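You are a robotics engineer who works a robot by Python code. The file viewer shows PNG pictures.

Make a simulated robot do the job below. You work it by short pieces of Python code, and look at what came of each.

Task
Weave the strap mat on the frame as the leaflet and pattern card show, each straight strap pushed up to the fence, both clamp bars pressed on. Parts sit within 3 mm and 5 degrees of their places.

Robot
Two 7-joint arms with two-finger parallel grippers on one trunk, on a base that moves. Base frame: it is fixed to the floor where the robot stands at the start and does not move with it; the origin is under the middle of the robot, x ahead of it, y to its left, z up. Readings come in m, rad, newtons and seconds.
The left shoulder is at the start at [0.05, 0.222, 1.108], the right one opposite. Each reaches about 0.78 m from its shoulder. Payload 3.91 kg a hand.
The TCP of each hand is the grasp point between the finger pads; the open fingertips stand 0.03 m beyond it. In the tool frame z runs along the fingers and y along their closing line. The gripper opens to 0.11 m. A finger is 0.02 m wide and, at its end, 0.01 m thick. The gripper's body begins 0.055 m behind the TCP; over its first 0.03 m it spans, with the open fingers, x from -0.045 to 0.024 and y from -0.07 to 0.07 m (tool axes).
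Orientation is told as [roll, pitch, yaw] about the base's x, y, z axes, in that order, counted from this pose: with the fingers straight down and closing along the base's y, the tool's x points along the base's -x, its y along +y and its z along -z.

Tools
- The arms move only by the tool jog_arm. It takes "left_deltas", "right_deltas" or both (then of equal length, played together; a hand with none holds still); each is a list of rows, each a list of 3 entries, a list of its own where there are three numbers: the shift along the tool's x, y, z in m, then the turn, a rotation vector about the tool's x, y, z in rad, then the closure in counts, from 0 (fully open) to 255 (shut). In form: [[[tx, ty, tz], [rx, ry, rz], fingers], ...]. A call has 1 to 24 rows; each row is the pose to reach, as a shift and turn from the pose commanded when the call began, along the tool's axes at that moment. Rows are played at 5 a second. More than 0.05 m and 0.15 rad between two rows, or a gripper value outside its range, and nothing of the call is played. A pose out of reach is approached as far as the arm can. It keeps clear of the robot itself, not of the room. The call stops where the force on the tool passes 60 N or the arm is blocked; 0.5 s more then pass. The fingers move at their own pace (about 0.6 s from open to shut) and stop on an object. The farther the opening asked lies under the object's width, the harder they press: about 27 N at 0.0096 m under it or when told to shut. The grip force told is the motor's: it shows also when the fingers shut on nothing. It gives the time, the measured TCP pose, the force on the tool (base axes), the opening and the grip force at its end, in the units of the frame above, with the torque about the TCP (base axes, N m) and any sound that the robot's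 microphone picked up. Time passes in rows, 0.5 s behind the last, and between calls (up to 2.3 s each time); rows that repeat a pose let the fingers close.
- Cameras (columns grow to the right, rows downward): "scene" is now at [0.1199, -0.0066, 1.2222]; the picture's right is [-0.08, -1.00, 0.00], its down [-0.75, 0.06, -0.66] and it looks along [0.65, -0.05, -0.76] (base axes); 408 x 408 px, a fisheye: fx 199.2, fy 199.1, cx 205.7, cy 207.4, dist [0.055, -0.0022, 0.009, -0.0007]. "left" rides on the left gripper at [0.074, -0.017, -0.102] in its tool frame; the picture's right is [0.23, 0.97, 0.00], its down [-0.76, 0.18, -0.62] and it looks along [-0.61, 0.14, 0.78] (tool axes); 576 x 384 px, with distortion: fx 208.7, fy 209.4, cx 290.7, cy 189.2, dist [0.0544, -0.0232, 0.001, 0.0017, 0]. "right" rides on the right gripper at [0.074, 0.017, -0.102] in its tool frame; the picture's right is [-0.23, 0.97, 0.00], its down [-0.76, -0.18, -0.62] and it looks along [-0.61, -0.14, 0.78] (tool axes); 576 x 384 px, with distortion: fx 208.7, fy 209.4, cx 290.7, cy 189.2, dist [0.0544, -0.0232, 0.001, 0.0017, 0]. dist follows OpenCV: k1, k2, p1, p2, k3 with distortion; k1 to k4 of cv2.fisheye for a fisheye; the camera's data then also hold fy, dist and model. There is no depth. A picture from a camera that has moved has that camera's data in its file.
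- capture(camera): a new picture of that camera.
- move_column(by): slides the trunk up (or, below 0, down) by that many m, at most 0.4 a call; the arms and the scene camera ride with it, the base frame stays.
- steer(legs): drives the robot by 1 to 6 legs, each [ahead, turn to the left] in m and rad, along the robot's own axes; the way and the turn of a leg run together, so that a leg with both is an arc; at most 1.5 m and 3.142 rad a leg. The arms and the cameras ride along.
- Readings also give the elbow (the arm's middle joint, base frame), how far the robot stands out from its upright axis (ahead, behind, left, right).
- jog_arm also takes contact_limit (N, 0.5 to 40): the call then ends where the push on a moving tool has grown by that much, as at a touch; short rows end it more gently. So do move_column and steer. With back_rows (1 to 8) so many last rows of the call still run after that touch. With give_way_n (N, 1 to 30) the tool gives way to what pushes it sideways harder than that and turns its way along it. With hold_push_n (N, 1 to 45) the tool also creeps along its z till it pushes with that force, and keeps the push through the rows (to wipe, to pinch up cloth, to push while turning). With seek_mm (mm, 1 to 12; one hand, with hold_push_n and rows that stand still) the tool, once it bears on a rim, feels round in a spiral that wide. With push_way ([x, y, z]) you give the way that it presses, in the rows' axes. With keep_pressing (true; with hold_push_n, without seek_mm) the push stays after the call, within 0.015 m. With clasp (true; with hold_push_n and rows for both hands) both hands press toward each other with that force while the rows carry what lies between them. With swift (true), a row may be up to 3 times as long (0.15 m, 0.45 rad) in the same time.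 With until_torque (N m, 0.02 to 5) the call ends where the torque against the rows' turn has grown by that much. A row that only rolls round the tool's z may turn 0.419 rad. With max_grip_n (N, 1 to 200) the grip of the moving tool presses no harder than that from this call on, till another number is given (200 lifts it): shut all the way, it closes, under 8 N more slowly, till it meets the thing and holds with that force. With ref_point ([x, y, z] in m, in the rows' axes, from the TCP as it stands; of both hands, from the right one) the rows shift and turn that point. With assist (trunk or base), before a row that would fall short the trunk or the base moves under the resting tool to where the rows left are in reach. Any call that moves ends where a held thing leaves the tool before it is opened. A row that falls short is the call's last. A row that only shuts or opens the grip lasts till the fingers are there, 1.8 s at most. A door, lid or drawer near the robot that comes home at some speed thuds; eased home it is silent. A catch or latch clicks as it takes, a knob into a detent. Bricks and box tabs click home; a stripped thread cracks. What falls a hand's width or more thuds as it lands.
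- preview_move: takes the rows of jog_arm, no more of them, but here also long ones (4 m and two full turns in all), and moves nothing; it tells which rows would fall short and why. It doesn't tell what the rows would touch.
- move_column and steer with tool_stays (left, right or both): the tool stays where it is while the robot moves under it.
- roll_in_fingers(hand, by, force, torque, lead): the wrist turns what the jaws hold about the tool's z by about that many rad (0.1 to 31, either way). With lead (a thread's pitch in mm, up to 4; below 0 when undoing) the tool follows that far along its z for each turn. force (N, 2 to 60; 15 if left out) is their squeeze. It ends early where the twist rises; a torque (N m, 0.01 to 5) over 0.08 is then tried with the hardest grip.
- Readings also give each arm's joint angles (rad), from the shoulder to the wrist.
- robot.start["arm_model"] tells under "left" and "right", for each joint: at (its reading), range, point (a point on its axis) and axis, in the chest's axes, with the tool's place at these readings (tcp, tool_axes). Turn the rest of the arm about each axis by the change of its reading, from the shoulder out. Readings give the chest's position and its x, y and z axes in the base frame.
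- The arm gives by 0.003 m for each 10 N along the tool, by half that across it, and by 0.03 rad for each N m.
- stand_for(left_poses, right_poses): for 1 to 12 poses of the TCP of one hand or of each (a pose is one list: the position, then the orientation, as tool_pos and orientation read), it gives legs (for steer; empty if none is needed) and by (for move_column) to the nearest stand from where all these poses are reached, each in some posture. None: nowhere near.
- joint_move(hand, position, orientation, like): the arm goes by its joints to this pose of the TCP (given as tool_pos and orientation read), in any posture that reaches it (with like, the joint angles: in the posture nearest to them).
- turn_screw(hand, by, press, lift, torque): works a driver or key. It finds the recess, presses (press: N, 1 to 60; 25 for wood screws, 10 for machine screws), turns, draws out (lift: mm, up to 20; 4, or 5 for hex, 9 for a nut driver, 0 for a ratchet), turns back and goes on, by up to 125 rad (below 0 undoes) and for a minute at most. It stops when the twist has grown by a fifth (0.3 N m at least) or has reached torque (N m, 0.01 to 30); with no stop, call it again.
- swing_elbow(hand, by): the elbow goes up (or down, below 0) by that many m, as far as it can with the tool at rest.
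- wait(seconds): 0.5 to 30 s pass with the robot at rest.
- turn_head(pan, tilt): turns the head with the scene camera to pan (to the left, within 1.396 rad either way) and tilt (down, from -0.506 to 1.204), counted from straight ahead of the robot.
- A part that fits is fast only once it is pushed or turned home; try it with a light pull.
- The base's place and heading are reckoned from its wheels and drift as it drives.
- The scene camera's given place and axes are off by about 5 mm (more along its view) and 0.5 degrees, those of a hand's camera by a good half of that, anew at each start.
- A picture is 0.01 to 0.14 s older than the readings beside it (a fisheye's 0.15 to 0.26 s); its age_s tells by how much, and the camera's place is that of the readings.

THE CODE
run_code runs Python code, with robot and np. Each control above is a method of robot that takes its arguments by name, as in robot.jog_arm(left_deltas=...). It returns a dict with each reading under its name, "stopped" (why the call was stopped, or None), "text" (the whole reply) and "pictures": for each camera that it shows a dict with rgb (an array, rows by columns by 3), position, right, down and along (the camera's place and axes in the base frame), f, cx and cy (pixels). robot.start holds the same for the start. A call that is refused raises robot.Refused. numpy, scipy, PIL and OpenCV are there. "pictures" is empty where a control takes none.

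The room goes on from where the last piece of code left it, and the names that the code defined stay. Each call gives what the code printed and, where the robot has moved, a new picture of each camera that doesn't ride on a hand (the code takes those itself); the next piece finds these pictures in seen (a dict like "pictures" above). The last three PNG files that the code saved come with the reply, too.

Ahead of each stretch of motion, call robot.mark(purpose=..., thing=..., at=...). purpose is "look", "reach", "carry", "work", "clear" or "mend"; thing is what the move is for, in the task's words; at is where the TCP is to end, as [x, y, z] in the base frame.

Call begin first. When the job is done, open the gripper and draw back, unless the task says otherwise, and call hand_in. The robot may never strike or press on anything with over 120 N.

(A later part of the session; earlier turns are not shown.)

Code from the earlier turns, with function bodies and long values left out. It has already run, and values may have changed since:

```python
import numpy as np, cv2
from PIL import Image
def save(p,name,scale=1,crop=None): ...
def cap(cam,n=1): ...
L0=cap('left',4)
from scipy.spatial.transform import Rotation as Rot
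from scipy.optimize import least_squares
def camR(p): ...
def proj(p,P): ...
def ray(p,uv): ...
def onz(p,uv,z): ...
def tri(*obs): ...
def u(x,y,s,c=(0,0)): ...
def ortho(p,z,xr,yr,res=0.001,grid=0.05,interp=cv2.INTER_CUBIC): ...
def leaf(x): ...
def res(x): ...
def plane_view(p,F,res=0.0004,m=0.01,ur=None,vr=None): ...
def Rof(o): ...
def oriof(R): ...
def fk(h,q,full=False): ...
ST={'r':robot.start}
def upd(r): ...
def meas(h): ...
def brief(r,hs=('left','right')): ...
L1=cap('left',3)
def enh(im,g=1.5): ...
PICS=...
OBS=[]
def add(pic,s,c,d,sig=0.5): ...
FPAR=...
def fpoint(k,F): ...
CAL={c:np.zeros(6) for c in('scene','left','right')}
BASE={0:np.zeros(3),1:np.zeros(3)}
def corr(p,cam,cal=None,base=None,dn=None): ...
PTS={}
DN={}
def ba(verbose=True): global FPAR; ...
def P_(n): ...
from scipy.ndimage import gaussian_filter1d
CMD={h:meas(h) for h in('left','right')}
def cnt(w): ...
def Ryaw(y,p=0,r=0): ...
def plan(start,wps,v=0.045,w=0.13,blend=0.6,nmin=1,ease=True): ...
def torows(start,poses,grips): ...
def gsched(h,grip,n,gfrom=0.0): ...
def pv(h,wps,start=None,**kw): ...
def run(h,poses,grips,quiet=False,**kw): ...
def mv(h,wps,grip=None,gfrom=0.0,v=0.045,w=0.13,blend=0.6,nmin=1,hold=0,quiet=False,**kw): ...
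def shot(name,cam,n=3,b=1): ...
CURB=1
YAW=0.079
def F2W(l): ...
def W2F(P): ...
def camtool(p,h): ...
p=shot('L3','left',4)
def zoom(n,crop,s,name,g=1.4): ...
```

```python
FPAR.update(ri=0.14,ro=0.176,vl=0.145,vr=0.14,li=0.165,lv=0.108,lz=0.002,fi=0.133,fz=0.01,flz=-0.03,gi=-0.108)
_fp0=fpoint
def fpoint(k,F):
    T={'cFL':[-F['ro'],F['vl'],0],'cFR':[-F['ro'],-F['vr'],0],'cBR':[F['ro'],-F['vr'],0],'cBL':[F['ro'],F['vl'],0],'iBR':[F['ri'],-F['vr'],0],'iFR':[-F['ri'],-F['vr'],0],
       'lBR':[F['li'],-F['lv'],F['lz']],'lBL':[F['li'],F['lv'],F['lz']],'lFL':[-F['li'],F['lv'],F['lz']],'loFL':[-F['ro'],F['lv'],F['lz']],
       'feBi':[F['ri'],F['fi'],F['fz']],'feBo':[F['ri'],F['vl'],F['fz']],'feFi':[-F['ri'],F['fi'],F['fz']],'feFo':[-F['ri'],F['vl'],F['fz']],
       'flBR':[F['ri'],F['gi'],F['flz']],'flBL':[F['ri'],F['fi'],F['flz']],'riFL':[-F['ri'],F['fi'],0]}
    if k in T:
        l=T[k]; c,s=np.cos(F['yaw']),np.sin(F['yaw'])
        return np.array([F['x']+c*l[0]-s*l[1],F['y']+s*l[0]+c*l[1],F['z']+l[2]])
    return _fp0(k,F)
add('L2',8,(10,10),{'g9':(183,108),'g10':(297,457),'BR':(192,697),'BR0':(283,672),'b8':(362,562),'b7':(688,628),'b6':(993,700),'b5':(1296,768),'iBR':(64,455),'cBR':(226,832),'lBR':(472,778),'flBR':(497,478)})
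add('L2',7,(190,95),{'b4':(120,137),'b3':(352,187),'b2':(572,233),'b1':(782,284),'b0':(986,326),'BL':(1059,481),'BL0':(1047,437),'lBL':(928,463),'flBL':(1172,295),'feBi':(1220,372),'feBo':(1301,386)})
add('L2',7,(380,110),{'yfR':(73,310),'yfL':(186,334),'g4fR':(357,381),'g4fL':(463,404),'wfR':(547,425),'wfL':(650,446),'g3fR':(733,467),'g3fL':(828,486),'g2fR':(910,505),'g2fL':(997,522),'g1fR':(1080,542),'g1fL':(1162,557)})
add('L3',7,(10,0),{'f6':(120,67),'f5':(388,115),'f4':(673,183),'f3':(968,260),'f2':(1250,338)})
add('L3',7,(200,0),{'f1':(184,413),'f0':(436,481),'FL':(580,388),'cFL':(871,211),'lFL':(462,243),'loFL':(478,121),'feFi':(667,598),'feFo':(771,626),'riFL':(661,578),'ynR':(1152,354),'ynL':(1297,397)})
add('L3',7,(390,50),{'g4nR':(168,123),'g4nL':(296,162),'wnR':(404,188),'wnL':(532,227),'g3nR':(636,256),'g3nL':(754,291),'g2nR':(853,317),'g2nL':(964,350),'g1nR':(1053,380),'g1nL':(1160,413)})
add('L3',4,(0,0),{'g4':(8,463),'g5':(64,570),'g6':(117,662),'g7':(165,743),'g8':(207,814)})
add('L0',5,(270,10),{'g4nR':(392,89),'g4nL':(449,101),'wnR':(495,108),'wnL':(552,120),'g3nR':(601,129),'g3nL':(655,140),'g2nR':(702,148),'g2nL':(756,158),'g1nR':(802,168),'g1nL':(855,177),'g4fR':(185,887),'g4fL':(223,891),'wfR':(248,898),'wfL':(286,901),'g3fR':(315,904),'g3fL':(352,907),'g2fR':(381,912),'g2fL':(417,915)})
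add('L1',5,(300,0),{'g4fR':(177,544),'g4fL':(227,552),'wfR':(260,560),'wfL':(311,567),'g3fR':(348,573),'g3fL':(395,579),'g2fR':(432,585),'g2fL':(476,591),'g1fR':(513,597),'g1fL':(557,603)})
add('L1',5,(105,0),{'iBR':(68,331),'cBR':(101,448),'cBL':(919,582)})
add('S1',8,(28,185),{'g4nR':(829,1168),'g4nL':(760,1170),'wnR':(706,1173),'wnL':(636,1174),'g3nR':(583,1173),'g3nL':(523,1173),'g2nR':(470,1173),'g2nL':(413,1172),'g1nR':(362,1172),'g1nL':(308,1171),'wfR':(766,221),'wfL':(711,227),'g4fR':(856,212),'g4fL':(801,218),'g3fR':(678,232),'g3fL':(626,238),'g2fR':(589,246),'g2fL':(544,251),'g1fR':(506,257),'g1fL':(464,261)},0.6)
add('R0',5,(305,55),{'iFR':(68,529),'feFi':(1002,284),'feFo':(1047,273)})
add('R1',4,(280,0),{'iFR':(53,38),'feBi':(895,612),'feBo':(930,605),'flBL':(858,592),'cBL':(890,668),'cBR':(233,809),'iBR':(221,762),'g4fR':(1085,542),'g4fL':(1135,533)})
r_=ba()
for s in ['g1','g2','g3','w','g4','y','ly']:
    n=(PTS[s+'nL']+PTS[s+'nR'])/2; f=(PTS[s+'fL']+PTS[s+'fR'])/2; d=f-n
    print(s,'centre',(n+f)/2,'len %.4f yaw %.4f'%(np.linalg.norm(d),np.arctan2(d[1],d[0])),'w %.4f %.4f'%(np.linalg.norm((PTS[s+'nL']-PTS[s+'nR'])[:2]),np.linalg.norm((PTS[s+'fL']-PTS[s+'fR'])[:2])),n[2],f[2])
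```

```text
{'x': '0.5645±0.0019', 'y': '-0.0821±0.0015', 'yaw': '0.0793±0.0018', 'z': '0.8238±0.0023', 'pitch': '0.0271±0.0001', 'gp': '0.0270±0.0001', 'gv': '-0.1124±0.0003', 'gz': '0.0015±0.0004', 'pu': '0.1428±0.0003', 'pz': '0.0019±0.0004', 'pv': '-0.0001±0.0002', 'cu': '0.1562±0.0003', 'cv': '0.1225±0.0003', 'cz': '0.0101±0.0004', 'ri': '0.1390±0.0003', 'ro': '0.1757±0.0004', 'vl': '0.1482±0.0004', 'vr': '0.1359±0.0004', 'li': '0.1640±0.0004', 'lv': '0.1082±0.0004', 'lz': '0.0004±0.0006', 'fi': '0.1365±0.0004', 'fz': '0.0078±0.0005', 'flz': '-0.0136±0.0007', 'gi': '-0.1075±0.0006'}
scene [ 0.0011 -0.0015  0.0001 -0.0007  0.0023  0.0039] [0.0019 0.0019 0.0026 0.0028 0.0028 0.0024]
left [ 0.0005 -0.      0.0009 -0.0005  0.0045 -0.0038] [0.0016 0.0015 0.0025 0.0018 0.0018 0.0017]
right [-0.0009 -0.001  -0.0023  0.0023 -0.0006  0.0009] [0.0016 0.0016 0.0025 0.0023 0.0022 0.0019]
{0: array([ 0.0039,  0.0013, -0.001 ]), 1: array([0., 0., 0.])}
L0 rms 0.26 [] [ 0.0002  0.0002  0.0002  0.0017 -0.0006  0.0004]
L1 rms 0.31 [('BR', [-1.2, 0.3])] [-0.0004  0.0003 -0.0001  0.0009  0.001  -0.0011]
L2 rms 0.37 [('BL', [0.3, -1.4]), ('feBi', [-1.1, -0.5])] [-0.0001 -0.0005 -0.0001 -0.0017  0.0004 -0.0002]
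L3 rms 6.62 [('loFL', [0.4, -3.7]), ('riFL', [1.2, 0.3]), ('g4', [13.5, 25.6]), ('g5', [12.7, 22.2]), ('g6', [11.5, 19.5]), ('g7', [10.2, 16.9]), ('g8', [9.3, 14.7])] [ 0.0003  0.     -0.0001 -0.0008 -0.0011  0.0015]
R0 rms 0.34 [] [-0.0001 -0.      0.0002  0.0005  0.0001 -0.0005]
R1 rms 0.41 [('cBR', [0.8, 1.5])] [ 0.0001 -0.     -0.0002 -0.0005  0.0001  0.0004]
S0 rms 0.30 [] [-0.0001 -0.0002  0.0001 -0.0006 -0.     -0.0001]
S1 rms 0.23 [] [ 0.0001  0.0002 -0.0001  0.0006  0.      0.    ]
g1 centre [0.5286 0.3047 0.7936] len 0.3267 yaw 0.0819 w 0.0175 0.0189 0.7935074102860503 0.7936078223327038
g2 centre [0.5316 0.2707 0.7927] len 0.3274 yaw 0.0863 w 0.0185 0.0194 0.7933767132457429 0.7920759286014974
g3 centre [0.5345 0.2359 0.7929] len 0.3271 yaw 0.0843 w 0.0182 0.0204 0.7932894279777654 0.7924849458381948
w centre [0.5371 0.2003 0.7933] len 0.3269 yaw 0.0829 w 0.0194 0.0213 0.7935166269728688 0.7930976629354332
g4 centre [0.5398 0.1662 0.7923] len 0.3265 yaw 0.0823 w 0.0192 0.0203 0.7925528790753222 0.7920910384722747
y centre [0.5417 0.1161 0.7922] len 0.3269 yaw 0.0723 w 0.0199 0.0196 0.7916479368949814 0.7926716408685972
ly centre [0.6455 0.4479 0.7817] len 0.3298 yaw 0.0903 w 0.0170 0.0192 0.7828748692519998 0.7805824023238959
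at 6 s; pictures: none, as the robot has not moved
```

```python
OBS=[o for o in OBS if not(o[0]=='L3' and (o[1] in('loFL','g4','g5','g6','g7','g8')))]
add('L3',4,(0,0),{'g3':(8,463),'g4':(64,570),'g5':(117,662),'g6':(165,743),'g7':(207,814)})
r_=ba()
from scipy.ndimage import map_coordinates
def sample(img,uv):
    return np.stack([map_coordinates(img[...,c],[uv[...,1],uv[...,0]],order=1,mode='nearest') for c in range(3)],-1)
def cscore(c,col):
    r,g,b=c[...,0],c[...,1],c[...,2]
    return {'g':g-r,'w':np.minimum(np.minimum(r,g),b),'y':(r+g)/2-b*0.8,'b':b-r,'r':r-g}[col]
def edges(p,P,N,col,rng=3.0,thr=12):
    # P: edge points, N: points a little outside. returns found px, normal, ok
    uv=proj(p,P[0]); t=proj(p,P[1])-uv; t/=np.maximum(np.linalg.norm(t,axis=1,keepdims=True),1e-9)
    n=np.stack([-t[:,1],t[:,0]],1); o=proj(p,N)-uv; n*=np.sign((n*o).sum(1))[:,None]
    s=np.arange(-rng-1.5,rng+1.51,0.25)
    img=p.get('rgbf'); img=p['rgb'].astype(np.float32) if img is None else img
    pr=cscore(sample(img,uv[:,None]+s[None,:,None]*n[:,None]),col)
    g=-gaussian_filter1d(pr,2.0,axis=1,order=1)*4
    m=np.abs(s)<=rng; gm=np.where(m,g,-1e9); i=gm.argmax(1); k=np.arange(len(i))
    # centroid round the peak
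    wn=np.abs(s[None]-s[i][:,None])<=1.25; ww=np.maximum(g-0.3*g[k,i][:,None],0)*wn
    d=(ww*s).sum(1)/np.maximum(ww.sum(1),1e-9)
    H,W=img.shape[:2]
    ok=(g[k,i]>thr)&(np.abs(s[i])<rng-0.1)&(uv[:,0]>4)&(uv[:,0]<W-5)&(uv[:,1]>4)&(uv[:,1]<H-5)
    return uv+d[:,None]*n,n,ok
WV=dict(L=0.1635,w=0.010,a=0.003,tr=0.007,th=0.0015)
def wprof(s,ph,W):
    # centre-line height along a wavy strap; ph=+1: crest at the front row
    xs=[-1]; zs=[0]; lv=[0]+[ph*W['a']*(1 if i%2==0 else -1) for i in range(10)]+[0]
    for i in range(11):
        b=(i-5)*0.027; xs+=[b-W['tr']/2,b+W['tr']/2]; zs+=[lv[i],lv[i+1]]
    return np.interp(s,xs+[1],zs+[0])
def pose6(x): return np.array(x[:3]),Rot.from_euler('xyz',[x[5],x[4],x[3]]).as_matrix()
def wavy_edges(x,ph,W,cam,step=0.003):
    c,R=pose6(x); cl=R.T@(cam-c); A=[];B=[];N=[]
    s=np.concatenate([np.arange(-0.160,-0.140,step)]+[(i-4.5)*0.027+np.linspace(-0.007,0.007,5) for i in range(10)]+[np.arange(0.142,0.161,step)]+[np.array([(i-5)*0.027]) for i in range(11)])
    for sg in(1,-1):
        dz=-W['th']/2 if sg*cl[1]>0.01 else W['th']/2
        f=lambda s,o=0: np.stack([s,np.full_like(s,sg*(W['w']+o)),wprof(s,ph,W)+dz],1)
        A.append(f(s));B.append(f(s+0.001));N.append(f(s,0.002))
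        t=np.linspace(-0.006,0.006,9); dz2=-W['th']/2 if sg*cl[0]>0.163 else W['th']/2
        f=lambda t,o=0: np.stack([np.full_like(t,sg*(W['L']+o)),t,np.full_like(t,dz2)],1)
        A.append(f(t));B.append(f(t+0.001));N.append(f(t,0.002))
    T=lambda X: np.concatenate(X)@R.T+c
    return T(A),T(B),T(N)
def handmask(p,cam,uv,opening=None):
    # True where the hand's own body or fingers may hide the point
    if cam=='scene': return np.zeros(len(uv),bool)
    m=np.zeros((384,576),np.uint8)
    if cam=='left': poly=[(0,300),(35,228),(62,198),(88,180),(130,188),(455,240),(495,300),(576,384),(0,384)]
    else: poly=[(576,300),(490,255),(485,212),(460,192),(420,200),(122,240),(85,305),(0,384),(576,384)]
    cv2.fillPoly(m,[np.array(poly,np.int32)],1)
    op=p.get('opening',0.11)
    q=HC(cam)
    for sg in(1,-1):
        for (z0,z1,t0,t1,hw) in[(0.031,0.005,0.0105,0.013,0.0115),(0.008,-0.06,0.019,0.024,0.013)]:
            X=np.array([[a*hw,sg*(op/2+b),z] for a in(1,-1) for z,t in((z0,t0),(z1,t1)) for b in(-0.001,t)])
            cv2.fillConvexPoly(m,cv2.convexHull(np.round(proj(q,X)).astype(np.int32)),1)
    m=cv2.dilate(m,np.ones((5,5),np.uint8)); p['mask']=m
    i=np.clip(np.round(uv).astype(int),[0,0],[575,383]); return m[i[:,1],i[:,0]]>0
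HCN={'left':(np.array([0.0744,-0.0171,-0.1024]),np.array([[0.2273,0.9738,0.001],[-0.7612,0.1779,-0.6236],[-0.6075,0.1408,0.7817]])),
     'right':(np.array([0.0744,0.0171,-0.1024]),np.array([[-0.2273,0.9738,0.0],[-0.7612,-0.1779,-0.6236],[-0.6075,-0.1408,0.7817]]))}
def HC(cam):
    q=dict(L0); q['position']=HCN[cam][0]; q['right'],q['down'],q['along']=HCN[cam][1]; return corr(q,cam)
def fit(items,pics,shape=None,free=(),rng=(3,2,1.5),dof=4,model=None,ret=False,thr=12,prior=None):
    # items: dict name -> [x6, phase, colour]
    model=model or wavy_edges; W=dict(shape or WV); names=list(items)
    dofs=list(range(dof)) if isinstance(dof,int) else list(dof); nd=len(dofs)
    X={n:np.array(items[n][0],float) for n in names}; X0={n:X[n].copy() for n in names}
    cams={k:(P_(k) if isinstance(k,str) else k[0]) for k in pics} if all(isinstance(k,str) for k in pics) else {i:k[0] for i,k in enumerate(pics)}
    kinds={k:PICS[k][1] for k in pics} if all(isinstance(k,str) for k in pics) else {i:k[1] for i,k in enumerate(pics)}
    for rg in rng:
        M=[]
        for k,p in cams.items():
            for n in names:
                A,B,N=model(X[n],items[n][1],W,p['position'])
                q,nn,ok=edges(p,(A,B),N,items[n][2],rg,thr*(0.6 if kinds[k]=='scene' else 1)); ok&=~handmask(p,kinds[k],q)
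                if len(items[n])>3: ok&=items[n][3](k,A)
                if ok.sum()>3: M.append((k,n,q[ok],nn[ok],ok))
        def un(x):
            XX={}
            for i,n in enumerate(names): v=X[n].copy(); v[dofs]=x[i*nd:(i+1)*nd]; XX[n]=v
            WW=dict(W); WW.update(zip(free,x[len(names)*nd:])); return XX,WW
        def f(x):
            XX,WW=un(x); out=[]
            for k,n,q,nn,ok in M:
                A=model(XX[n],items[n][1],WW,cams[k]['position'])[0][ok]
                out.append(((proj(cams[k],A)-q)*nn).sum(1))
            pr=np.array(prior if prior is not None else [0.01,0.01,0.01,0.1,0.05,0.05])
            for n in names: out.append(0.4*((XX[n]-X0[n])/pr)[dofs])
            return np.concatenate(out)
        r=least_squares(f,np.concatenate([X[n][dofs] for n in names]+[[W[k] for k in free]]),loss='soft_l1',f_scale=0.3,x_scale=0.001)
        X,W=un(r.x)
    i=0; st={}
    for k,n,q,nn,ok in M:
        e=r.fun[i:i+len(q)]; i+=len(q); st.setdefault(k,[]).append(e)
    print('fit:',{k:(len(np.concatenate(v)),round(float(np.median(np.abs(np.concatenate(v)))),2)) for k,v in st.items()},{k:round(W[k],5) for k in free})
    return X,W
RK={}
for s,ph,col in [('g1',-1,'g'),('g2',1,'g'),('g3',1,'g'),('w',1,'w'),('g4',-1,'g'),('y',1,'y'),('ly',-1,'y')]:
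    n=(PTS[s+'nL']+PTS[s+'nR'])/2; f=(PTS[s+'fL']+PTS[s+'fR'])/2; d=f-n
    RK[s]=[np.array([*((n+f)/2-[0,0,0.0007]),np.arctan2(d[1],d[0]),0,0]),ph,col]
X,W=fit(RK,['L0','L1','L2','L3','S1','R0','R1'],free=('L','w','a','tr','th'))
for k in X: print(k,X[k])
def draw(p,curves,name,s=3,crop=None,g=1.2):
    H,Wd=p['rgb'].shape[:2]; crop=crop or (0,0,Wd,H); x0,y0,x1,y1=crop
    im=cv2.resize(np.clip(p['rgb'][y0:y1,x0:x1]*float(g),0,255).astype(np.uint8),None,fx=s,fy=s,interpolation=cv2.INTER_CUBIC)
    for C in curves:
        for q in (proj(p,np.atleast_2d(C))-[x0,y0]+0.5)*s-0.5:
            if abs(q[0])<1e4 and abs(q[1])<1e4: cv2.circle(im,(int(round(q[0])),int(round(q[1]))),1,(255,0,255),-1)
    Image.fromarray(im).save(name)
p=P_('L3'); draw(p,[wavy_edges(X[k],RK[k][1],W,p['position'])[0] for k in X],'a.png',5,(290,40,576,270))
handmask(p,'left',np.zeros((1,2))); save((p['rgb']*(1-0.5*p['mask'][...,None])).astype(np.uint8),'b.png',2)
```

```text
{'x': '0.5644±0.0019', 'y': '-0.0824±0.0015', 'yaw': '0.0793±0.0018', 'z': '0.8243±0.0022', 'pitch': '0.0271±0.0001', 'gp': '0.0270±0.0001', 'gv': '-0.1120±0.0003', 'gz': '0.0017±0.0004', 'pu': '0.1430±0.0003', 'pz': '0.0019±0.0004', 'pv': '-0.0001±0.0002', 'cu': '0.1563±0.0003', 'cv': '0.1223±0.0003', 'cz': '0.0101±0.0004', 'ri': '0.1391±0.0003', 'ro': '0.1758±0.0004', 'vl': '0.1479±0.0004', 'vr': '0.1357±0.0004', 'li': '0.1641±0.0004', 'lv': '0.1079±0.0004', 'lz': '0.0004±0.0006', 'fi': '0.1362±0.0004', 'fz': '0.0078±0.0005', 'flz': '-0.0135±0.0007', 'gi': '-0.1072±0.0006'}
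scene [ 0.0015 -0.0015  0.0001 -0.0003  0.0024  0.0044] [0.0019 0.0019 0.0026 0.0028 0.0028 0.0024]
left [ 0.0001  0.      0.0009 -0.0003  0.004  -0.003 ] [0.0016 0.0015 0.0025 0.0017 0.0018 0.0016]
right [-0.0004 -0.0012 -0.0028  0.0012 -0.0021  0.0009] [0.0016 0.0016 0.0025 0.0023 0.0021 0.0019]
{0: array([ 0.0039,  0.0012, -0.0005]), 1: array([0., 0., 0.])}
L0 rms 0.24 [] [ 0.0002  0.0002  0.0002  0.0019 -0.0008  0.0004]
L1 rms 0.31 [('BR', [-1.1, 0.4])] [-0.0003  0.0003 -0.0001  0.001   0.0009 -0.0007]
L2 rms 0.38 [('g9', [-1.1, 0.3]), ('BL', [0.3, -1.5]), ('feBi', [-1.0, -0.6])] [-0.0001 -0.0004 -0.     -0.0019  0.0003  0.0004]
L3 rms 0.26 [('riFL', [1.2, 0.3])] [ 0.0003 -0.0001 -0.0001 -0.0008 -0.0006  0.0004]
R0 rms 0.35 [('g0', [-0.4, 1.0])] [-0.0001 -0.      0.0002  0.0004  0.0001 -0.0004]
R1 rms 0.40 [('cBR', [0.9, 1.5])] [ 0.      0.     -0.0002 -0.0005  0.0001  0.0002]
S0 rms 0.30 [] [-0.     -0.0002  0.0001 -0.0005 -0.     -0.0001]
S1 rms 0.23 [] [ 0.0001  0.0002 -0.0001  0.0006  0.     -0.    ]
fit: {'L0': (871, 0.22), 'L1': (454, 0.1), 'L2': (326, 0.19), 'L3': (426, 0.22), 'S1': (1145, 0.21), 'R0': (271, 0.19), 'R1': (113, 0.23)} {'L': np.float64(0.16342), 'w': np.float64(0.00986), 'a': np.float64(0.00219), 'tr': np.float64(0.01352), 'th': np.float64(0.00025)}
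g1 [0.5292 0.3047 0.7925 0.0804 0.     0.    ]
g2 [0.5319 0.2697 0.7927 0.0795 0.     0.    ]
g3 [0.5346 0.2347 0.7928 0.0794 0.     0.    ]
w [0.5373 0.1996 0.7932 0.0796 0.     0.    ]
g4 [0.5402 0.1648 0.7928 0.0794 0.     0.    ]
y [0.5418 0.1148 0.793  0.0723 0.     0.    ]
ly [0.645  0.4464 0.7826 0.0802 0.     0.    ]
at 6 s; pictures: a.png, b.png
```

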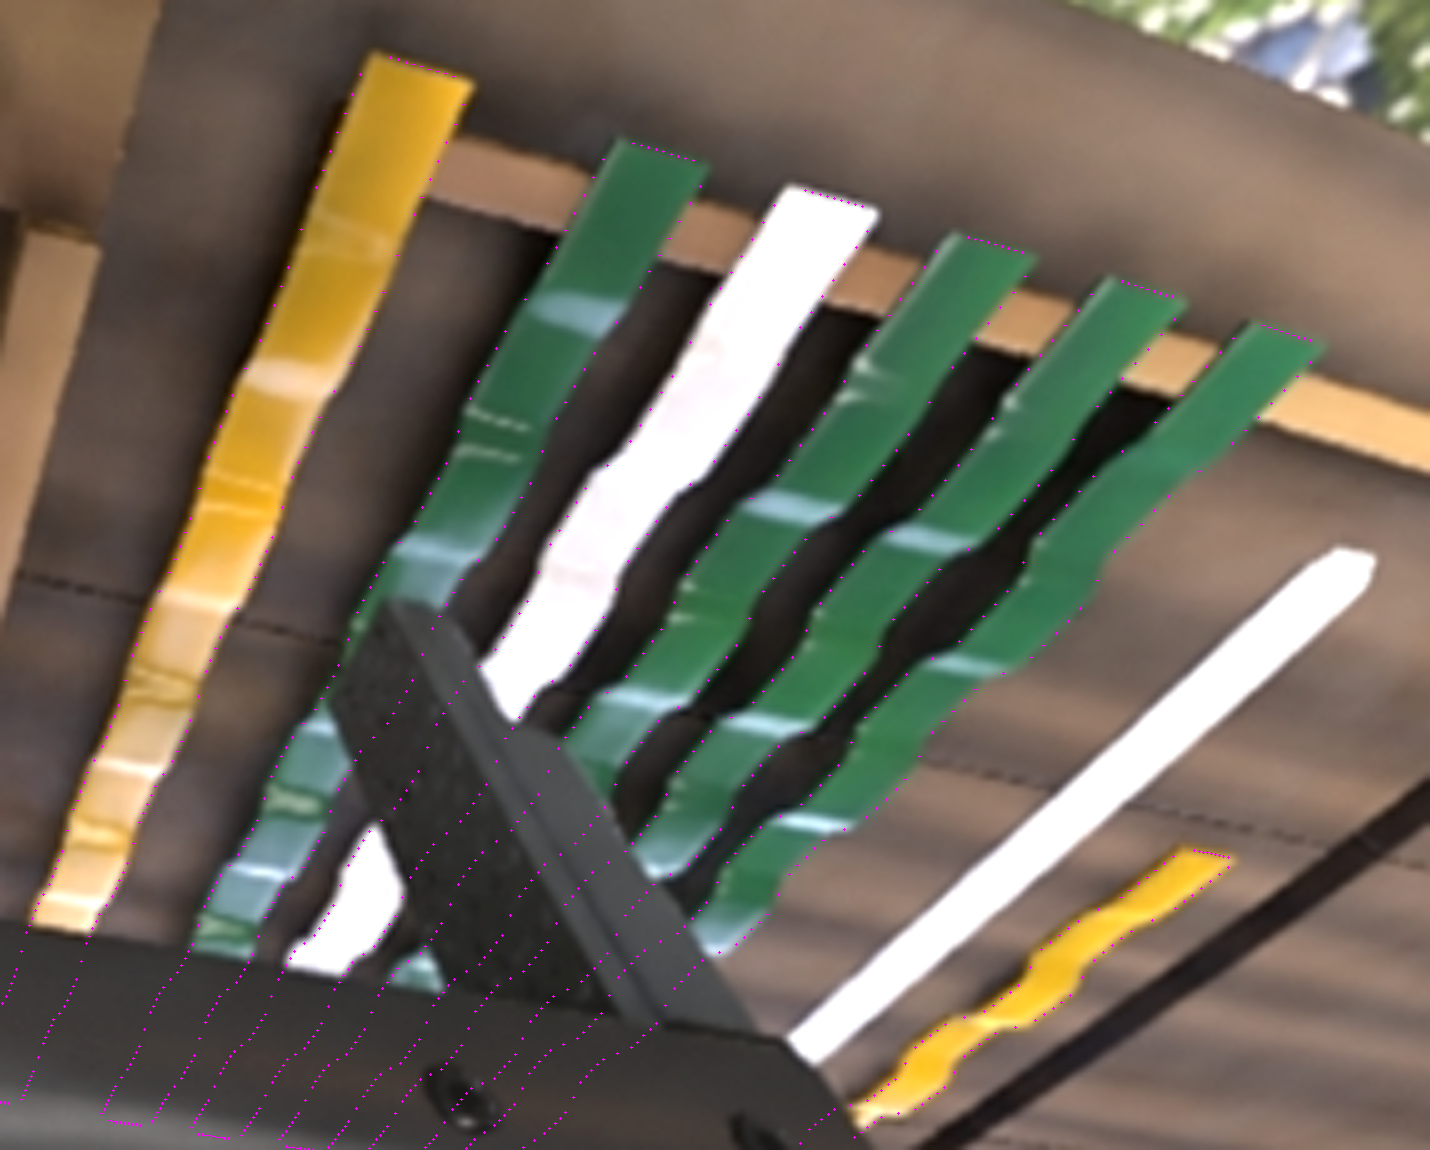

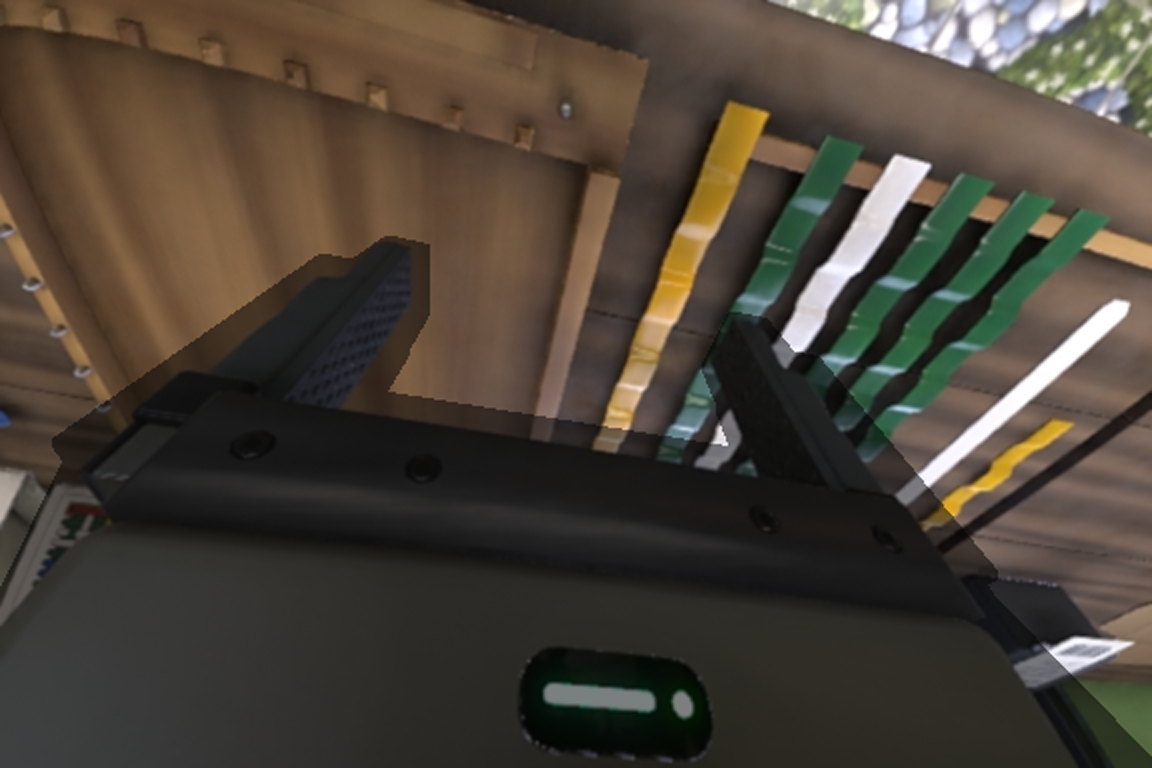

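```python
def zoom2(items,name,s=12,g=1.8):
    ims=[]
    for n,crop in items:
        p=PICS[n][0] if isinstance(n,str) else n; a=p.get('rgbf',p['rgb'].astype(np.float32)); x0,y0,x1,y1=crop
        ims.append(np.clip(cv2.resize(a[y0:y1,x0:x1],None,fx=s,fy=s,interpolation=cv2.INTER_CUBIC)*g,0,255).astype(np.uint8))
    Image.fromarray(np.hstack(ims)).save(name)
zoom2([('L3',(160,110,220,170)),('L3',(345,150,405,210))],'a.png')
zoom2([('L0',(160,110,220,170)),('L0',(345,150,405,210))],'b.png')
zoom2([('R0',(175,155,235,215)),('R1',(355,120,415,180))],'c.png')
for cam in('left','right'):
    print(cam,proj(HC(cam),np.array([[a*0.01,s*0.055,0.03] for s in(-1,1) for a in(1,-1)])))
```

```text
left [[210.4039 126.3547]
 [210.5666 153.2466]
 [366.92   160.6144]
 [355.1654 182.2857]]
right [[216.6554 163.1589]
 [227.8467 184.1588]
 [369.3567 130.3039]
 [369.2667 156.2757]]
at 6 s; pictures: a.png, b.png, c.png
```

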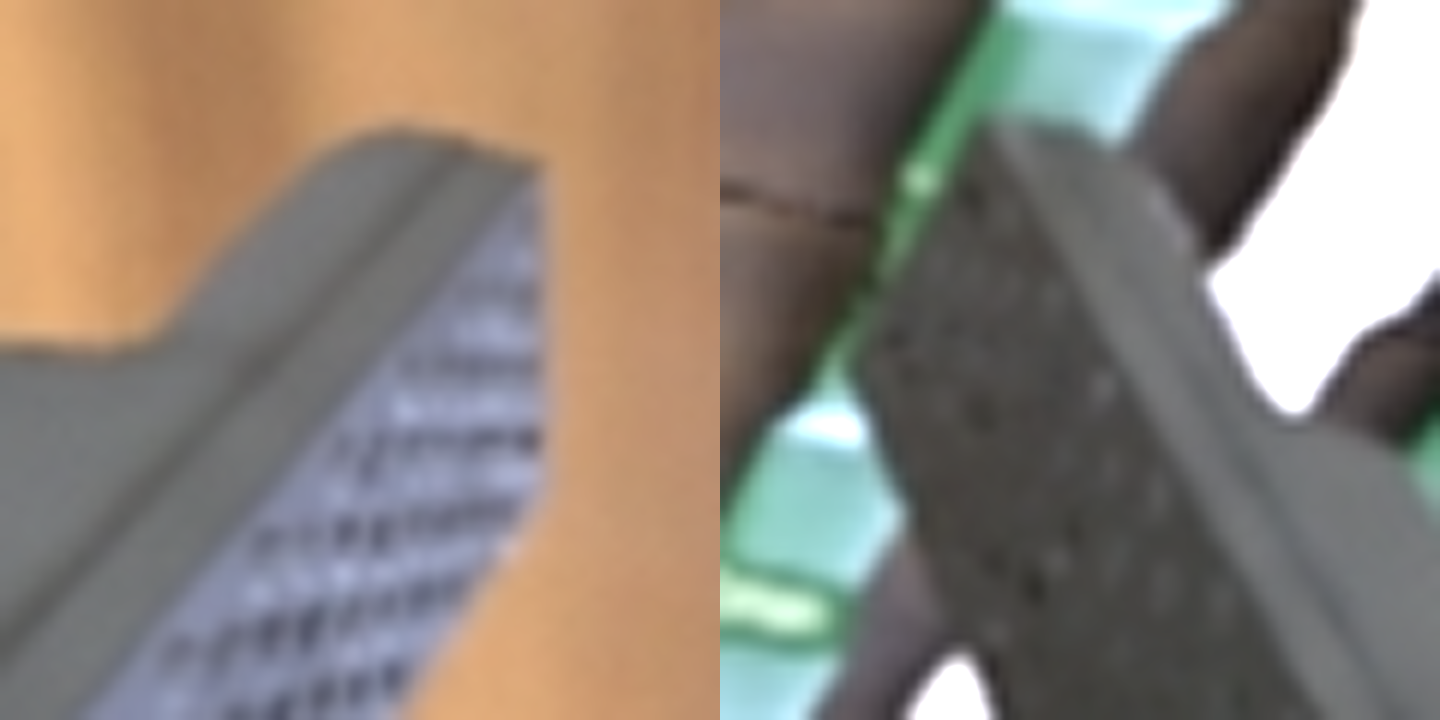

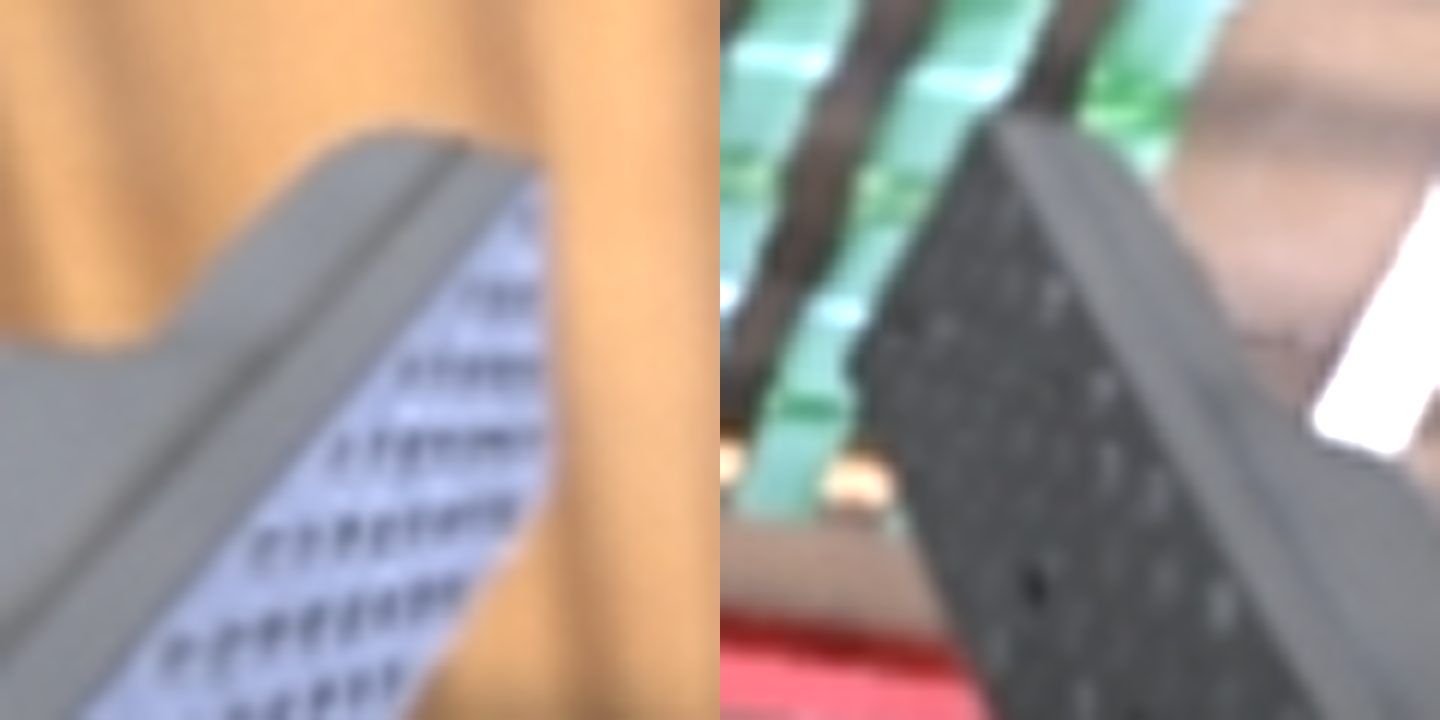

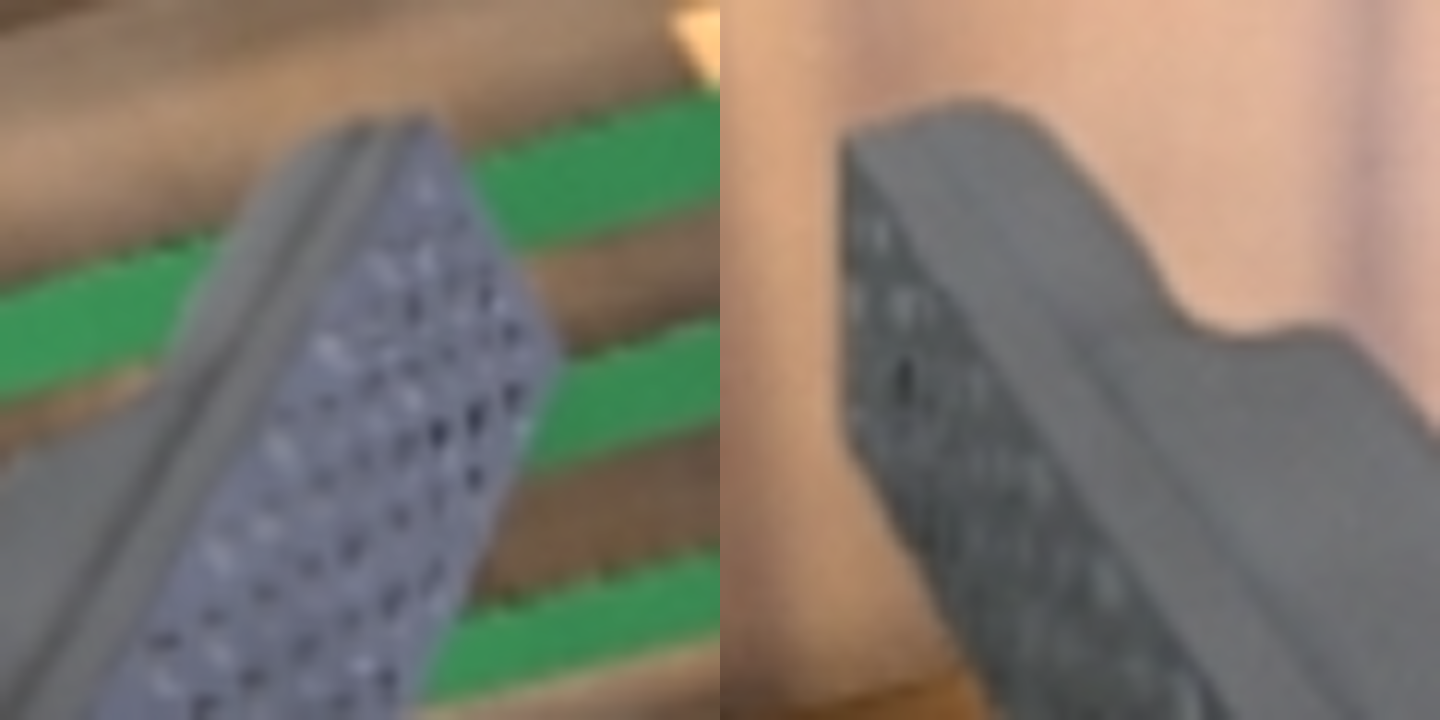

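```python
TIP=[]  # cam, opening, xsign, ysign, px
for cam,lst in {'left':[(1,-1,u(548,162,12,(160,110))),(-1,-1,u(549,503,12,(160,110))),(1,1,u(270,115,12,(345,150))),(-1,1,u(125,368,12,(345,150)))],
                'right':[(1,-1,u(432,110,12,(175,155))),(-1,-1,u(566,358,12,(175,155))),(1,1,u(123,137,12,(355,120))),(-1,1,u(123,440,12,(355,120)))]}.items():
    for a,s,q in lst: TIP.append((cam,0.11,a,s,np.array(q)))
FPAR.update(tz=0.03,tw=0.01,to=0.0)
PRI={'tz':(0.03,0.0005),'tw':(0.01,0.0005),'to':(0,0.0005),'pitch':(0.027,0.00003),'gp':(0.027,0.00003),'pv':(0,0.0001)}
EXTRA=[]
def HC(cam,cal=None):
    q=dict(L0); q['position']=HCN[cam][0]; q['right'],q['down'],q['along']=HCN[cam][1]; return corr(q,cam,cal)
DSIG=np.array([.0005]*3+[.0015]*3)
def ba(verbose=True,show=None):
    global FPAR
    fk_=list(FPAR); free=sorted({o[1] for o in OBS if fpoint(o[1],FPAR) is None})
    free=[k for k in free if len({o[0] for o in OBS if o[1]==k})>1]
    obs=[o for o in OBS if o[1] in free or fpoint(o[1],FPAR) is not None]
    pics=sorted({o[0] for o in obs}); bs=[b for b in BASE if b!=1]
    for k in free:
        if k not in PTS: PTS[k]=tri(*[(corr(PICS[o[0]][0],PICS[o[0]][1]),o[2]) for o in obs if o[1]==k])[0]
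    x0=np.concatenate([[FPAR[k] for k in fk_]]+[CAL[c] for c in CAL]+[BASE[b] for b in bs]+[DN.get(p,np.zeros(6)) for p in pics]+[PTS[k] for k in free])
    def unpack(x):
        i=len(fk_); F=dict(zip(fk_,x[:i])); C={}
        for c in CAL: C[c]=x[i:i+6]; i+=6
        B={1:np.zeros(3)}
        for b in bs: B[b]=x[i:i+3]; i+=3
        D={}
        for p in pics: D[p]=x[i:i+6]; i+=6
        P={}
        for k in free: P[k]=x[i:i+3]; i+=3
        return F,C,B,D,P
    byp={p:[o for o in obs if o[0]==p] for p in pics}
    def f(x,det=False):
        F,C,B,D,P=unpack(x); out=[]; dd={}; cache={}
        for p in pics:
            pic,cam,b=PICS[p]; q=corr(pic,cam,C[cam],B[b],D[p])
            for o in byp[p]:
                if o[1] not in cache: cache[o[1]]=P[o[1]] if o[1] in P else fpoint(o[1],F)
            X=np.array([cache[o[1]] for o in byp[p]])
            e=proj(q,X)-np.array([o[2] for o in byp[p]]); dd[p]=e
            e=e/np.array([o[3] for o in byp[p]])[:,None]
            n=np.linalg.norm(e,axis=1,keepdims=True); e=e*np.sqrt(np.minimum(1,2/np.maximum(n,1e-9)))
            out.append(e.ravel()); out.append(D[p]/DSIG)
        for c in C: out.append(C[c]/(np.array([.004,.004,.007]+[.007]*3)*(1 if c=='scene' else 0.6)))
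        for b in bs: out.append(B[b]/np.array([.005,.005,.01]))
        hc={c:HC(c,C[c]) for c in('left','right')}
        et=np.array([proj(hc[cam],[a*F['tw'],s*(op/2+F['to']),F['tz']])-q for cam,op,a,s,q in TIP]); out.append(et.ravel()/0.4)
        out.append(np.array([(F[k]-m)/s for k,(m,s) in PRI.items()]))
        for g in EXTRA: out.append(np.atleast_1d(g(F,C,B,P)))
        if det: return dd,et
        return np.concatenate(out)
    r=least_squares(f,x0,x_scale=0.001,max_nfev=8)
    F,C,B,D,P=unpack(r.x); FPAR=F; CAL.update(C); BASE.update(B); DN.update(D); PTS.update(P)
    cov=np.linalg.pinv(r.jac.T@r.jac); sF,sC,_,_,_=unpack(np.sqrt(np.diag(cov)))
    if verbose:
        print(' '.join('%s=%.4f(%.1f)'%(k,F[k],sF[k]*1000) for k in F))
        for c in C: print(c,C[c],sC[c])
        print(BASE); dd,et=f(r.x,True); print('tips',np.round(et,1).tolist())
        for p,e in dd.items():
            if show is None or p in show: print(p,'rms %.2f'%np.sqrt((e**2).mean()),[(o[1],np.round(x,1).tolist()) for o,x in zip(byp[p],e) if np.abs(x).max()>1.0],np.round(D[p]*1000,1))
    return r
r_=ba()
for k in RK: RK[k][0]=X[k]
X,W=fit(RK,['L0','L1','L2','L3','S1','R0','R1'],free=('L','w','a','tr','th'))
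for k in X: print(k,X[k]); RK[k][0]=X[k]
```

```text
x=0.5667(0.7) y=-0.0798(0.4) yaw=0.0783(1.4) z=0.8222(1.2) pitch=0.0270(0.0) gp=0.0270(0.0) gv=-0.1118(0.2) gz=0.0017(0.4) pu=0.1428(0.2) pz=0.0020(0.3) pv=-0.0000(0.1) cu=0.1562(0.2) cv=0.1221(0.2) cz=0.0101(0.4) ri=0.1390(0.2) ro=0.1756(0.3) vl=0.1477(0.3) vr=0.1354(0.3) li=0.1639(0.3) lv=0.1078(0.3) lz=0.0004(0.6) fi=0.1360(0.3) fz=0.0077(0.5) flz=-0.0136(0.7) gi=-0.1071(0.6) tz=0.0299(0.5) tw=0.0098(0.1) to=0.0001(0.4)
scene [-0.001  -0.0017  0.0037 -0.0008  0.0022  0.0051] [0.0014 0.0014 0.0015 0.0028 0.0027 0.0023]
left [ 0.0019  0.0009  0.0049  0.0001  0.0032 -0.002 ] [0.0003 0.0004 0.0012 0.0017 0.0016 0.0013]
right [ 0.0038 -0.0019 -0.0008 -0.0001 -0.0042  0.0007] [0.0003 0.0005 0.0012 0.0022 0.0017 0.0014]
{0: array([ 0.0041,  0.0011, -0.0005]), 1: array([0., 0., 0.])}
tips [[-0.2, 0.4], [0.4, -0.7], [-0.3, -0.2], [0.0, 0.6], [-0.2, 0.1], [0.2, 0.2], [-0.1, -0.4], [0.2, 0.1]]
L0 rms 0.23 [] [ 0.1  0.2  0.3  2.5 -0.6  0.6]
L1 rms 0.30 [('BR', [-1.2, 0.4])] [-0.4  0.3 -0.1  1.2  1.  -0.8]
L2 rms 0.37 [('g9', [-1.1, 0.2]), ('BL', [0.3, -1.4])] [-0.2 -0.4  0.1 -2.5  0.5  0.3]
L3 rms 0.26 [('riFL', [1.2, 0.3])] [ 0.3 -0.  -0.  -1.2 -0.9  0.9]
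R0 rms 0.34 [] [ 0.  -0.   0.1  0.4  0.1 -1.1]
R1 rms 0.40 [('cBR', [0.9, 1.3])] [ 0.2 -0.2 -0.3 -0.8 -0.1 -0.2]
S0 rms 0.29 [] [-0.1 -0.2  0.2 -0.5 -0.1  0. ]
S1 rms 0.23 [] [ 0.1  0.2 -0.2  0.6  0.1 -0.3]
fit: {'L0': (868, 0.22), 'L1': (454, 0.11), 'L2': (326, 0.21), 'L3': (422, 0.22), 'S1': (1146, 0.21), 'R0': (285, 0.18), 'R1': (113, 0.22)} {'L': np.float64(0.1634), 'w': np.float64(0.00987), 'a': np.float64(0.00219), 'tr': np.float64(0.01358), 'th': np.float64(0.00023)}
g1 [0.532  0.3074 0.7896 0.0795 0.     0.    ]
g2 [0.5346 0.2724 0.79   0.0788 0.     0.    ]
g3 [0.5373 0.2373 0.7901 0.0785 0.     0.    ]
w [0.5399 0.2021 0.7905 0.0788 0.     0.    ]
g4 [0.5428 0.1673 0.7903 0.0786 0.     0.    ]
y [0.5443 0.1172 0.7905 0.0714 0.     0.    ]
ly [0.648  0.4492 0.7797 0.0786 0.     0.    ]
at 6 s; pictures: none, as the robot has not moved
```

```python
WV.update(L=0.1634,w=0.0099,a=0.0022,tr=0.012,th=0.0006)
def shot(name,cam,n=3):
    p=cap(cam,n); p['tool']={h:meas(h) for h in('left','right')}; p['cmd']=dict(CMD); p['r']=ST['r']
    if cam!='scene': p['opening']=ST['r'][cam+'_opening']
    PICS[name]=(p,cam,CURB); return p
def toolof(name):
    p=P_(name); cam=PICS[name][1]; q=HC(cam); R=camR(p).T@camR(q); return p['position']-R@q['position'],R
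def dpose(a,b): return np.round(np.concatenate([a[0]-b[0],Rot.from_matrix(a[1]@b[1].T).as_rotvec()])*1000,1)
def locate(name,items,rng=(4,2,1.5),pts=(),sig=(0.0008,0.002),W=None,quiet=False):
    # refine one picture's pose against known things
    pic,cam,b=PICS[name]; d=DN.get(name,np.zeros(6)).copy(); S=np.array([sig[0]]*3+[sig[1]]*3)
    for rg in rng:
        p=corr(pic,cam,None,BASE[b],d); M=[]
        for n,it in items.items():
            mod,WW=(wavy_edges,WV) if it[1] in(1,-1) else MODELS[it[1]]
            A,B,N=mod(it[0],it[1],WW,p['position'])
            q,nn,ok=edges(p,(A,B),N,it[2],rg,12*(0.6 if cam=='scene' else 1)); ok&=~handmask(p,cam,q)
            if len(it)>3: ok&=it[3](name,A)
            if ok.sum()>3: M.append((A[ok],q[ok],nn[ok]))
        def f(d):
            p=corr(pic,cam,None,BASE[b],d)
            o=[((proj(p,A)-q)*nn).sum(1)*0.5 for A,q,nn in M]+[(proj(p,X)-q).ravel() for X,q in pts]
            return np.concatenate(o+[0.3*d/S])
        r=least_squares(f,d,loss='soft_l1',f_scale=0.3,x_scale=0.001); d=r.x
    DN[name]=d
    if not quiet:
        print(name,'n',sum(len(m[0]) for m in M),'med %.2f'%(2*np.median(np.abs(r.fun[:-6]))),'d',np.round(d*1000,1))
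        if cam!='scene':
            t=toolof(name); print('  true-read',dpose(t,pic['tool'][cam]),'true-cmd',dpose(t,pic['cmd'][cam]))
    return toolof(name) if cam!='scene' else None
MODELS={}
def grasp_wavy(x,ph,depth):
    c,R=pose6(x); return c+R@np.array([-ph*0.0135,0,WV['a']])+np.array([0,0,0.03-depth]),Ryaw(x[3])
G=grasp_wavy(RK['g3'][0],1,0.005); print(G[0])
robot.mark(purpose='reach',thing='green wavy strap for lane 1',at=G[0].tolist())
r=mv('left',[(G[0]+[0,0,0.035],G[1])],grip=cnt(0.026))
p=shot('L4','left'); t=locate('L4',RK)
q=P_('L4'); draw(q,[wavy_edges(RK[k][0],RK[k][1],WV,q['position'])[0] for k in RK],'a.png',3,(60,0,520,260))
```

```text
[0.5239 0.2362 0.8173]
t 7.3 stopped: None base [0.2059, 0.0021, 0.001] chest [0.2064, 0.0002, 1.1076]
  left [0.5234, 0.2366, 0.8499] [-0.005, -0.005, 0.078] F [0.0, 0.2, -0.2] T [-0.02, -0.02, -0.01] open 0.0256 grip 0.1 
    q [1.857, 1.101, -2.166, 2.302, -1.705, 1.229, -1.878] elbow [0.4036, 0.4805, 1.1375]
  >> left joints allow a turn about the tool's z of: [1.047, -4.887]
   rows 6 err mm [-0.5  0.4 -2.4] mrad [-4.6 -5.4 -0.5]
L4 n 257 med 0.23 d [-1.1  1.7 -1.  -1.2  0.7  1.1]
  true-read [ 1.3 -0.   1.6 -0.6  4.6 -0.1] true-cmd [ 0.9  0.3 -0.9 -5.2 -0.8 -0.6]
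at 7 s; pictures: scene, a.png
```

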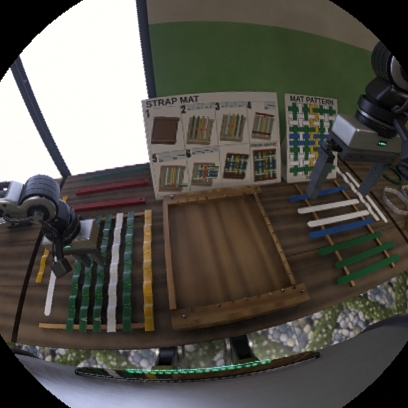

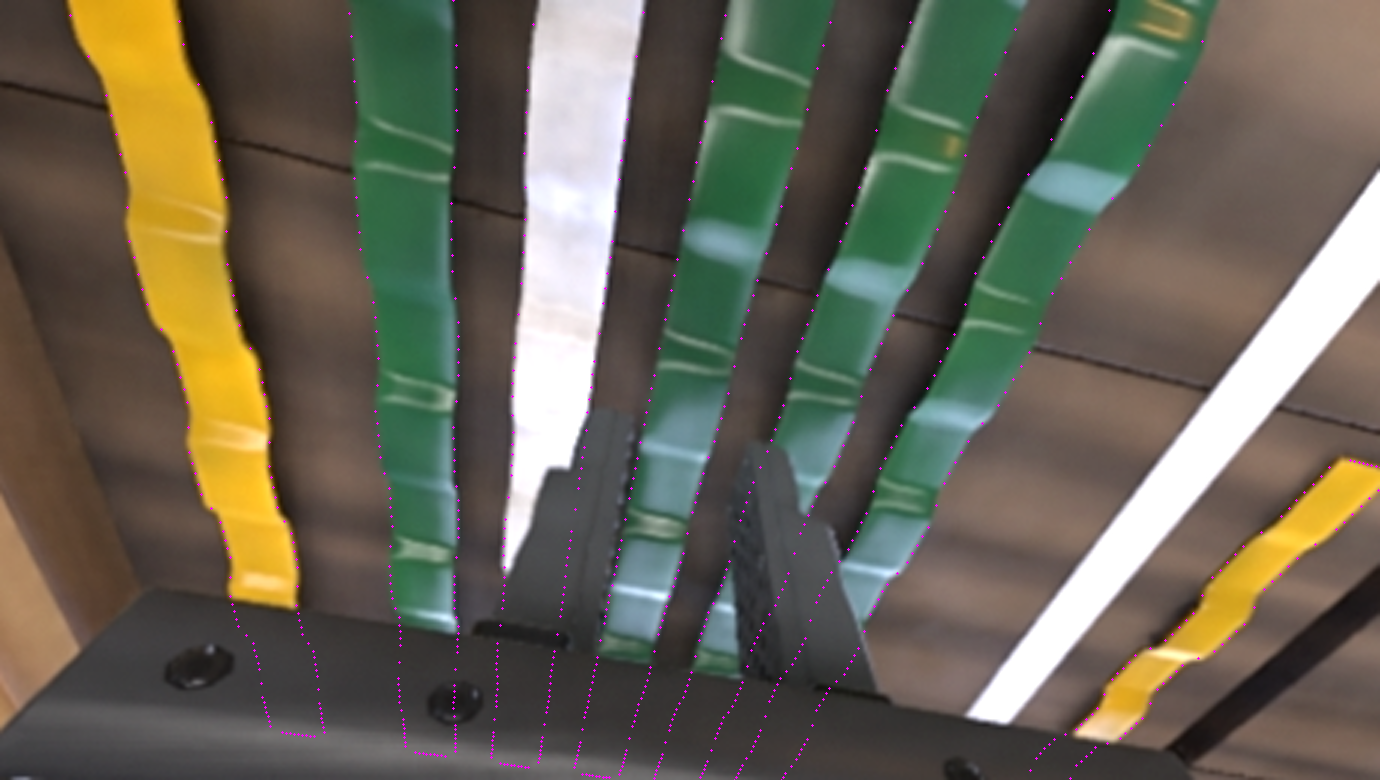

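```python
def wprof(s,ph,W):
    xs=[-1]; zs=[0]; lv=[0]+[ph*W['a']*(1 if i%2==0 else -1) for i in range(10)]+[0]
    for i in range(11):
        b=(i-5)*0.027; xs+=[b-W['tr']/2,b+W['tr']/2]; zs+=[lv[i],lv[i+1]]
    return np.mean([np.interp(s+o,xs+[1],zs+[0]) for o in(-0.0012,-0.0004,0.0004,0.0012)],0)
def wavy_edges(x,ph,W,cam,step=0.0018):
    c,R=pose6(x); cl=R.T@(cam-c); A=[];B=[];N=[]
    s=np.arange(-0.1602,0.1605,step)
    for sg in(1,-1):
        dz=-W['th']/2 if sg*cl[1]>0.01 else W['th']/2
        f=lambda s,o=0: np.stack([s,np.full_like(s,sg*(W['w']+o)),wprof(s,ph,W)+dz],1)
        A.append(f(s));B.append(f(s+0.0005));N.append(f(s,0.002))
        t=np.linspace(-0.007,0.007,15); dz2=-W['th']/2 if sg*cl[0]>0.163 else W['th']/2
        f=lambda t,o=0: np.stack([np.full_like(t,sg*(W['L']+o)),t,np.full_like(t,dz2)],1)
        A.append(f(t));B.append(f(t+0.001));N.append(f(t,0.002))
    T=lambda X: np.concatenate(X)@R.T+c
    return T(A),T(B),T(N)
WV['tr']=0.008
for it in range(2):
    for n in ['L2','L3','L4']:
        if n=='L4': locate(n,RK)
    X,W=fit({k:RK[k] for k in RK if k!='ly'},['L2','L3','L4'],free=('L','w','a','tr','th'),rng=(2,1.5))
    WV.update(W)
for k in X: print(k,X[k],np.round((X[k]-RK[k][0])*1000,1))
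zoom('L4',(220,0,500,230),5,'a.png',1.3)
```

```text
L4 n 617 med 0.22 d [-1.3  1.7 -1.  -1.4  0.   1.1]
  true-read [ 1.2  0.   1.6 -0.8  4.  -0.1] true-cmd [ 0.8  0.4 -0.9 -5.4 -1.4 -0.6]
fit: {'L2': (601, 0.2), 'L3': (785, 0.2), 'L4': (483, 0.06)} {'L': np.float64(0.1634), 'w': np.float64(0.00979), 'a': np.float64(0.00224), 'tr': np.float64(0.00719), 'th': np.float64(0.0005)}
L4 n 615 med 0.18 d [-1.3  1.7 -1.1 -1.2 -0.5  1.5]
  true-read [ 1.3 -0.   1.5 -0.5  3.5  0.2] true-cmd [ 0.8  0.3 -0.9 -5.1 -1.9 -0.2]
fit: {'L2': (601, 0.2), 'L3': (785, 0.2), 'L4': (478, 0.05)} {'L': np.float64(0.16339), 'w': np.float64(0.00978), 'a': np.float64(0.00223), 'tr': np.float64(0.00716), 'th': np.float64(0.00052)}
g1 [0.532  0.3077 0.7894 0.0805 0.     0.    ] [-0.   0.2 -0.2  0.9  0.   0. ]
g2 [0.5346 0.2723 0.79   0.0798 0.     0.    ] [ 0.  -0.   0.   1.1  0.   0. ]
g3 [0.5373 0.2371 0.7903 0.08   0.     0.    ] [-0.  -0.2  0.1  1.5  0.   0. ]
w [0.54   0.2022 0.7905 0.0799 0.     0.    ] [ 0.   0.1 -0.   1.   0.   0. ]
g4 [0.5428 0.1672 0.7903 0.0795 0.     0.    ] [-0.  -0.   0.   0.9  0.   0. ]
y [0.5444 0.1172 0.7905 0.0722 0.     0.    ] [ 0.1 -0.  -0.   0.8  0.   0. ]
at 7 s; pictures: a.png
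```

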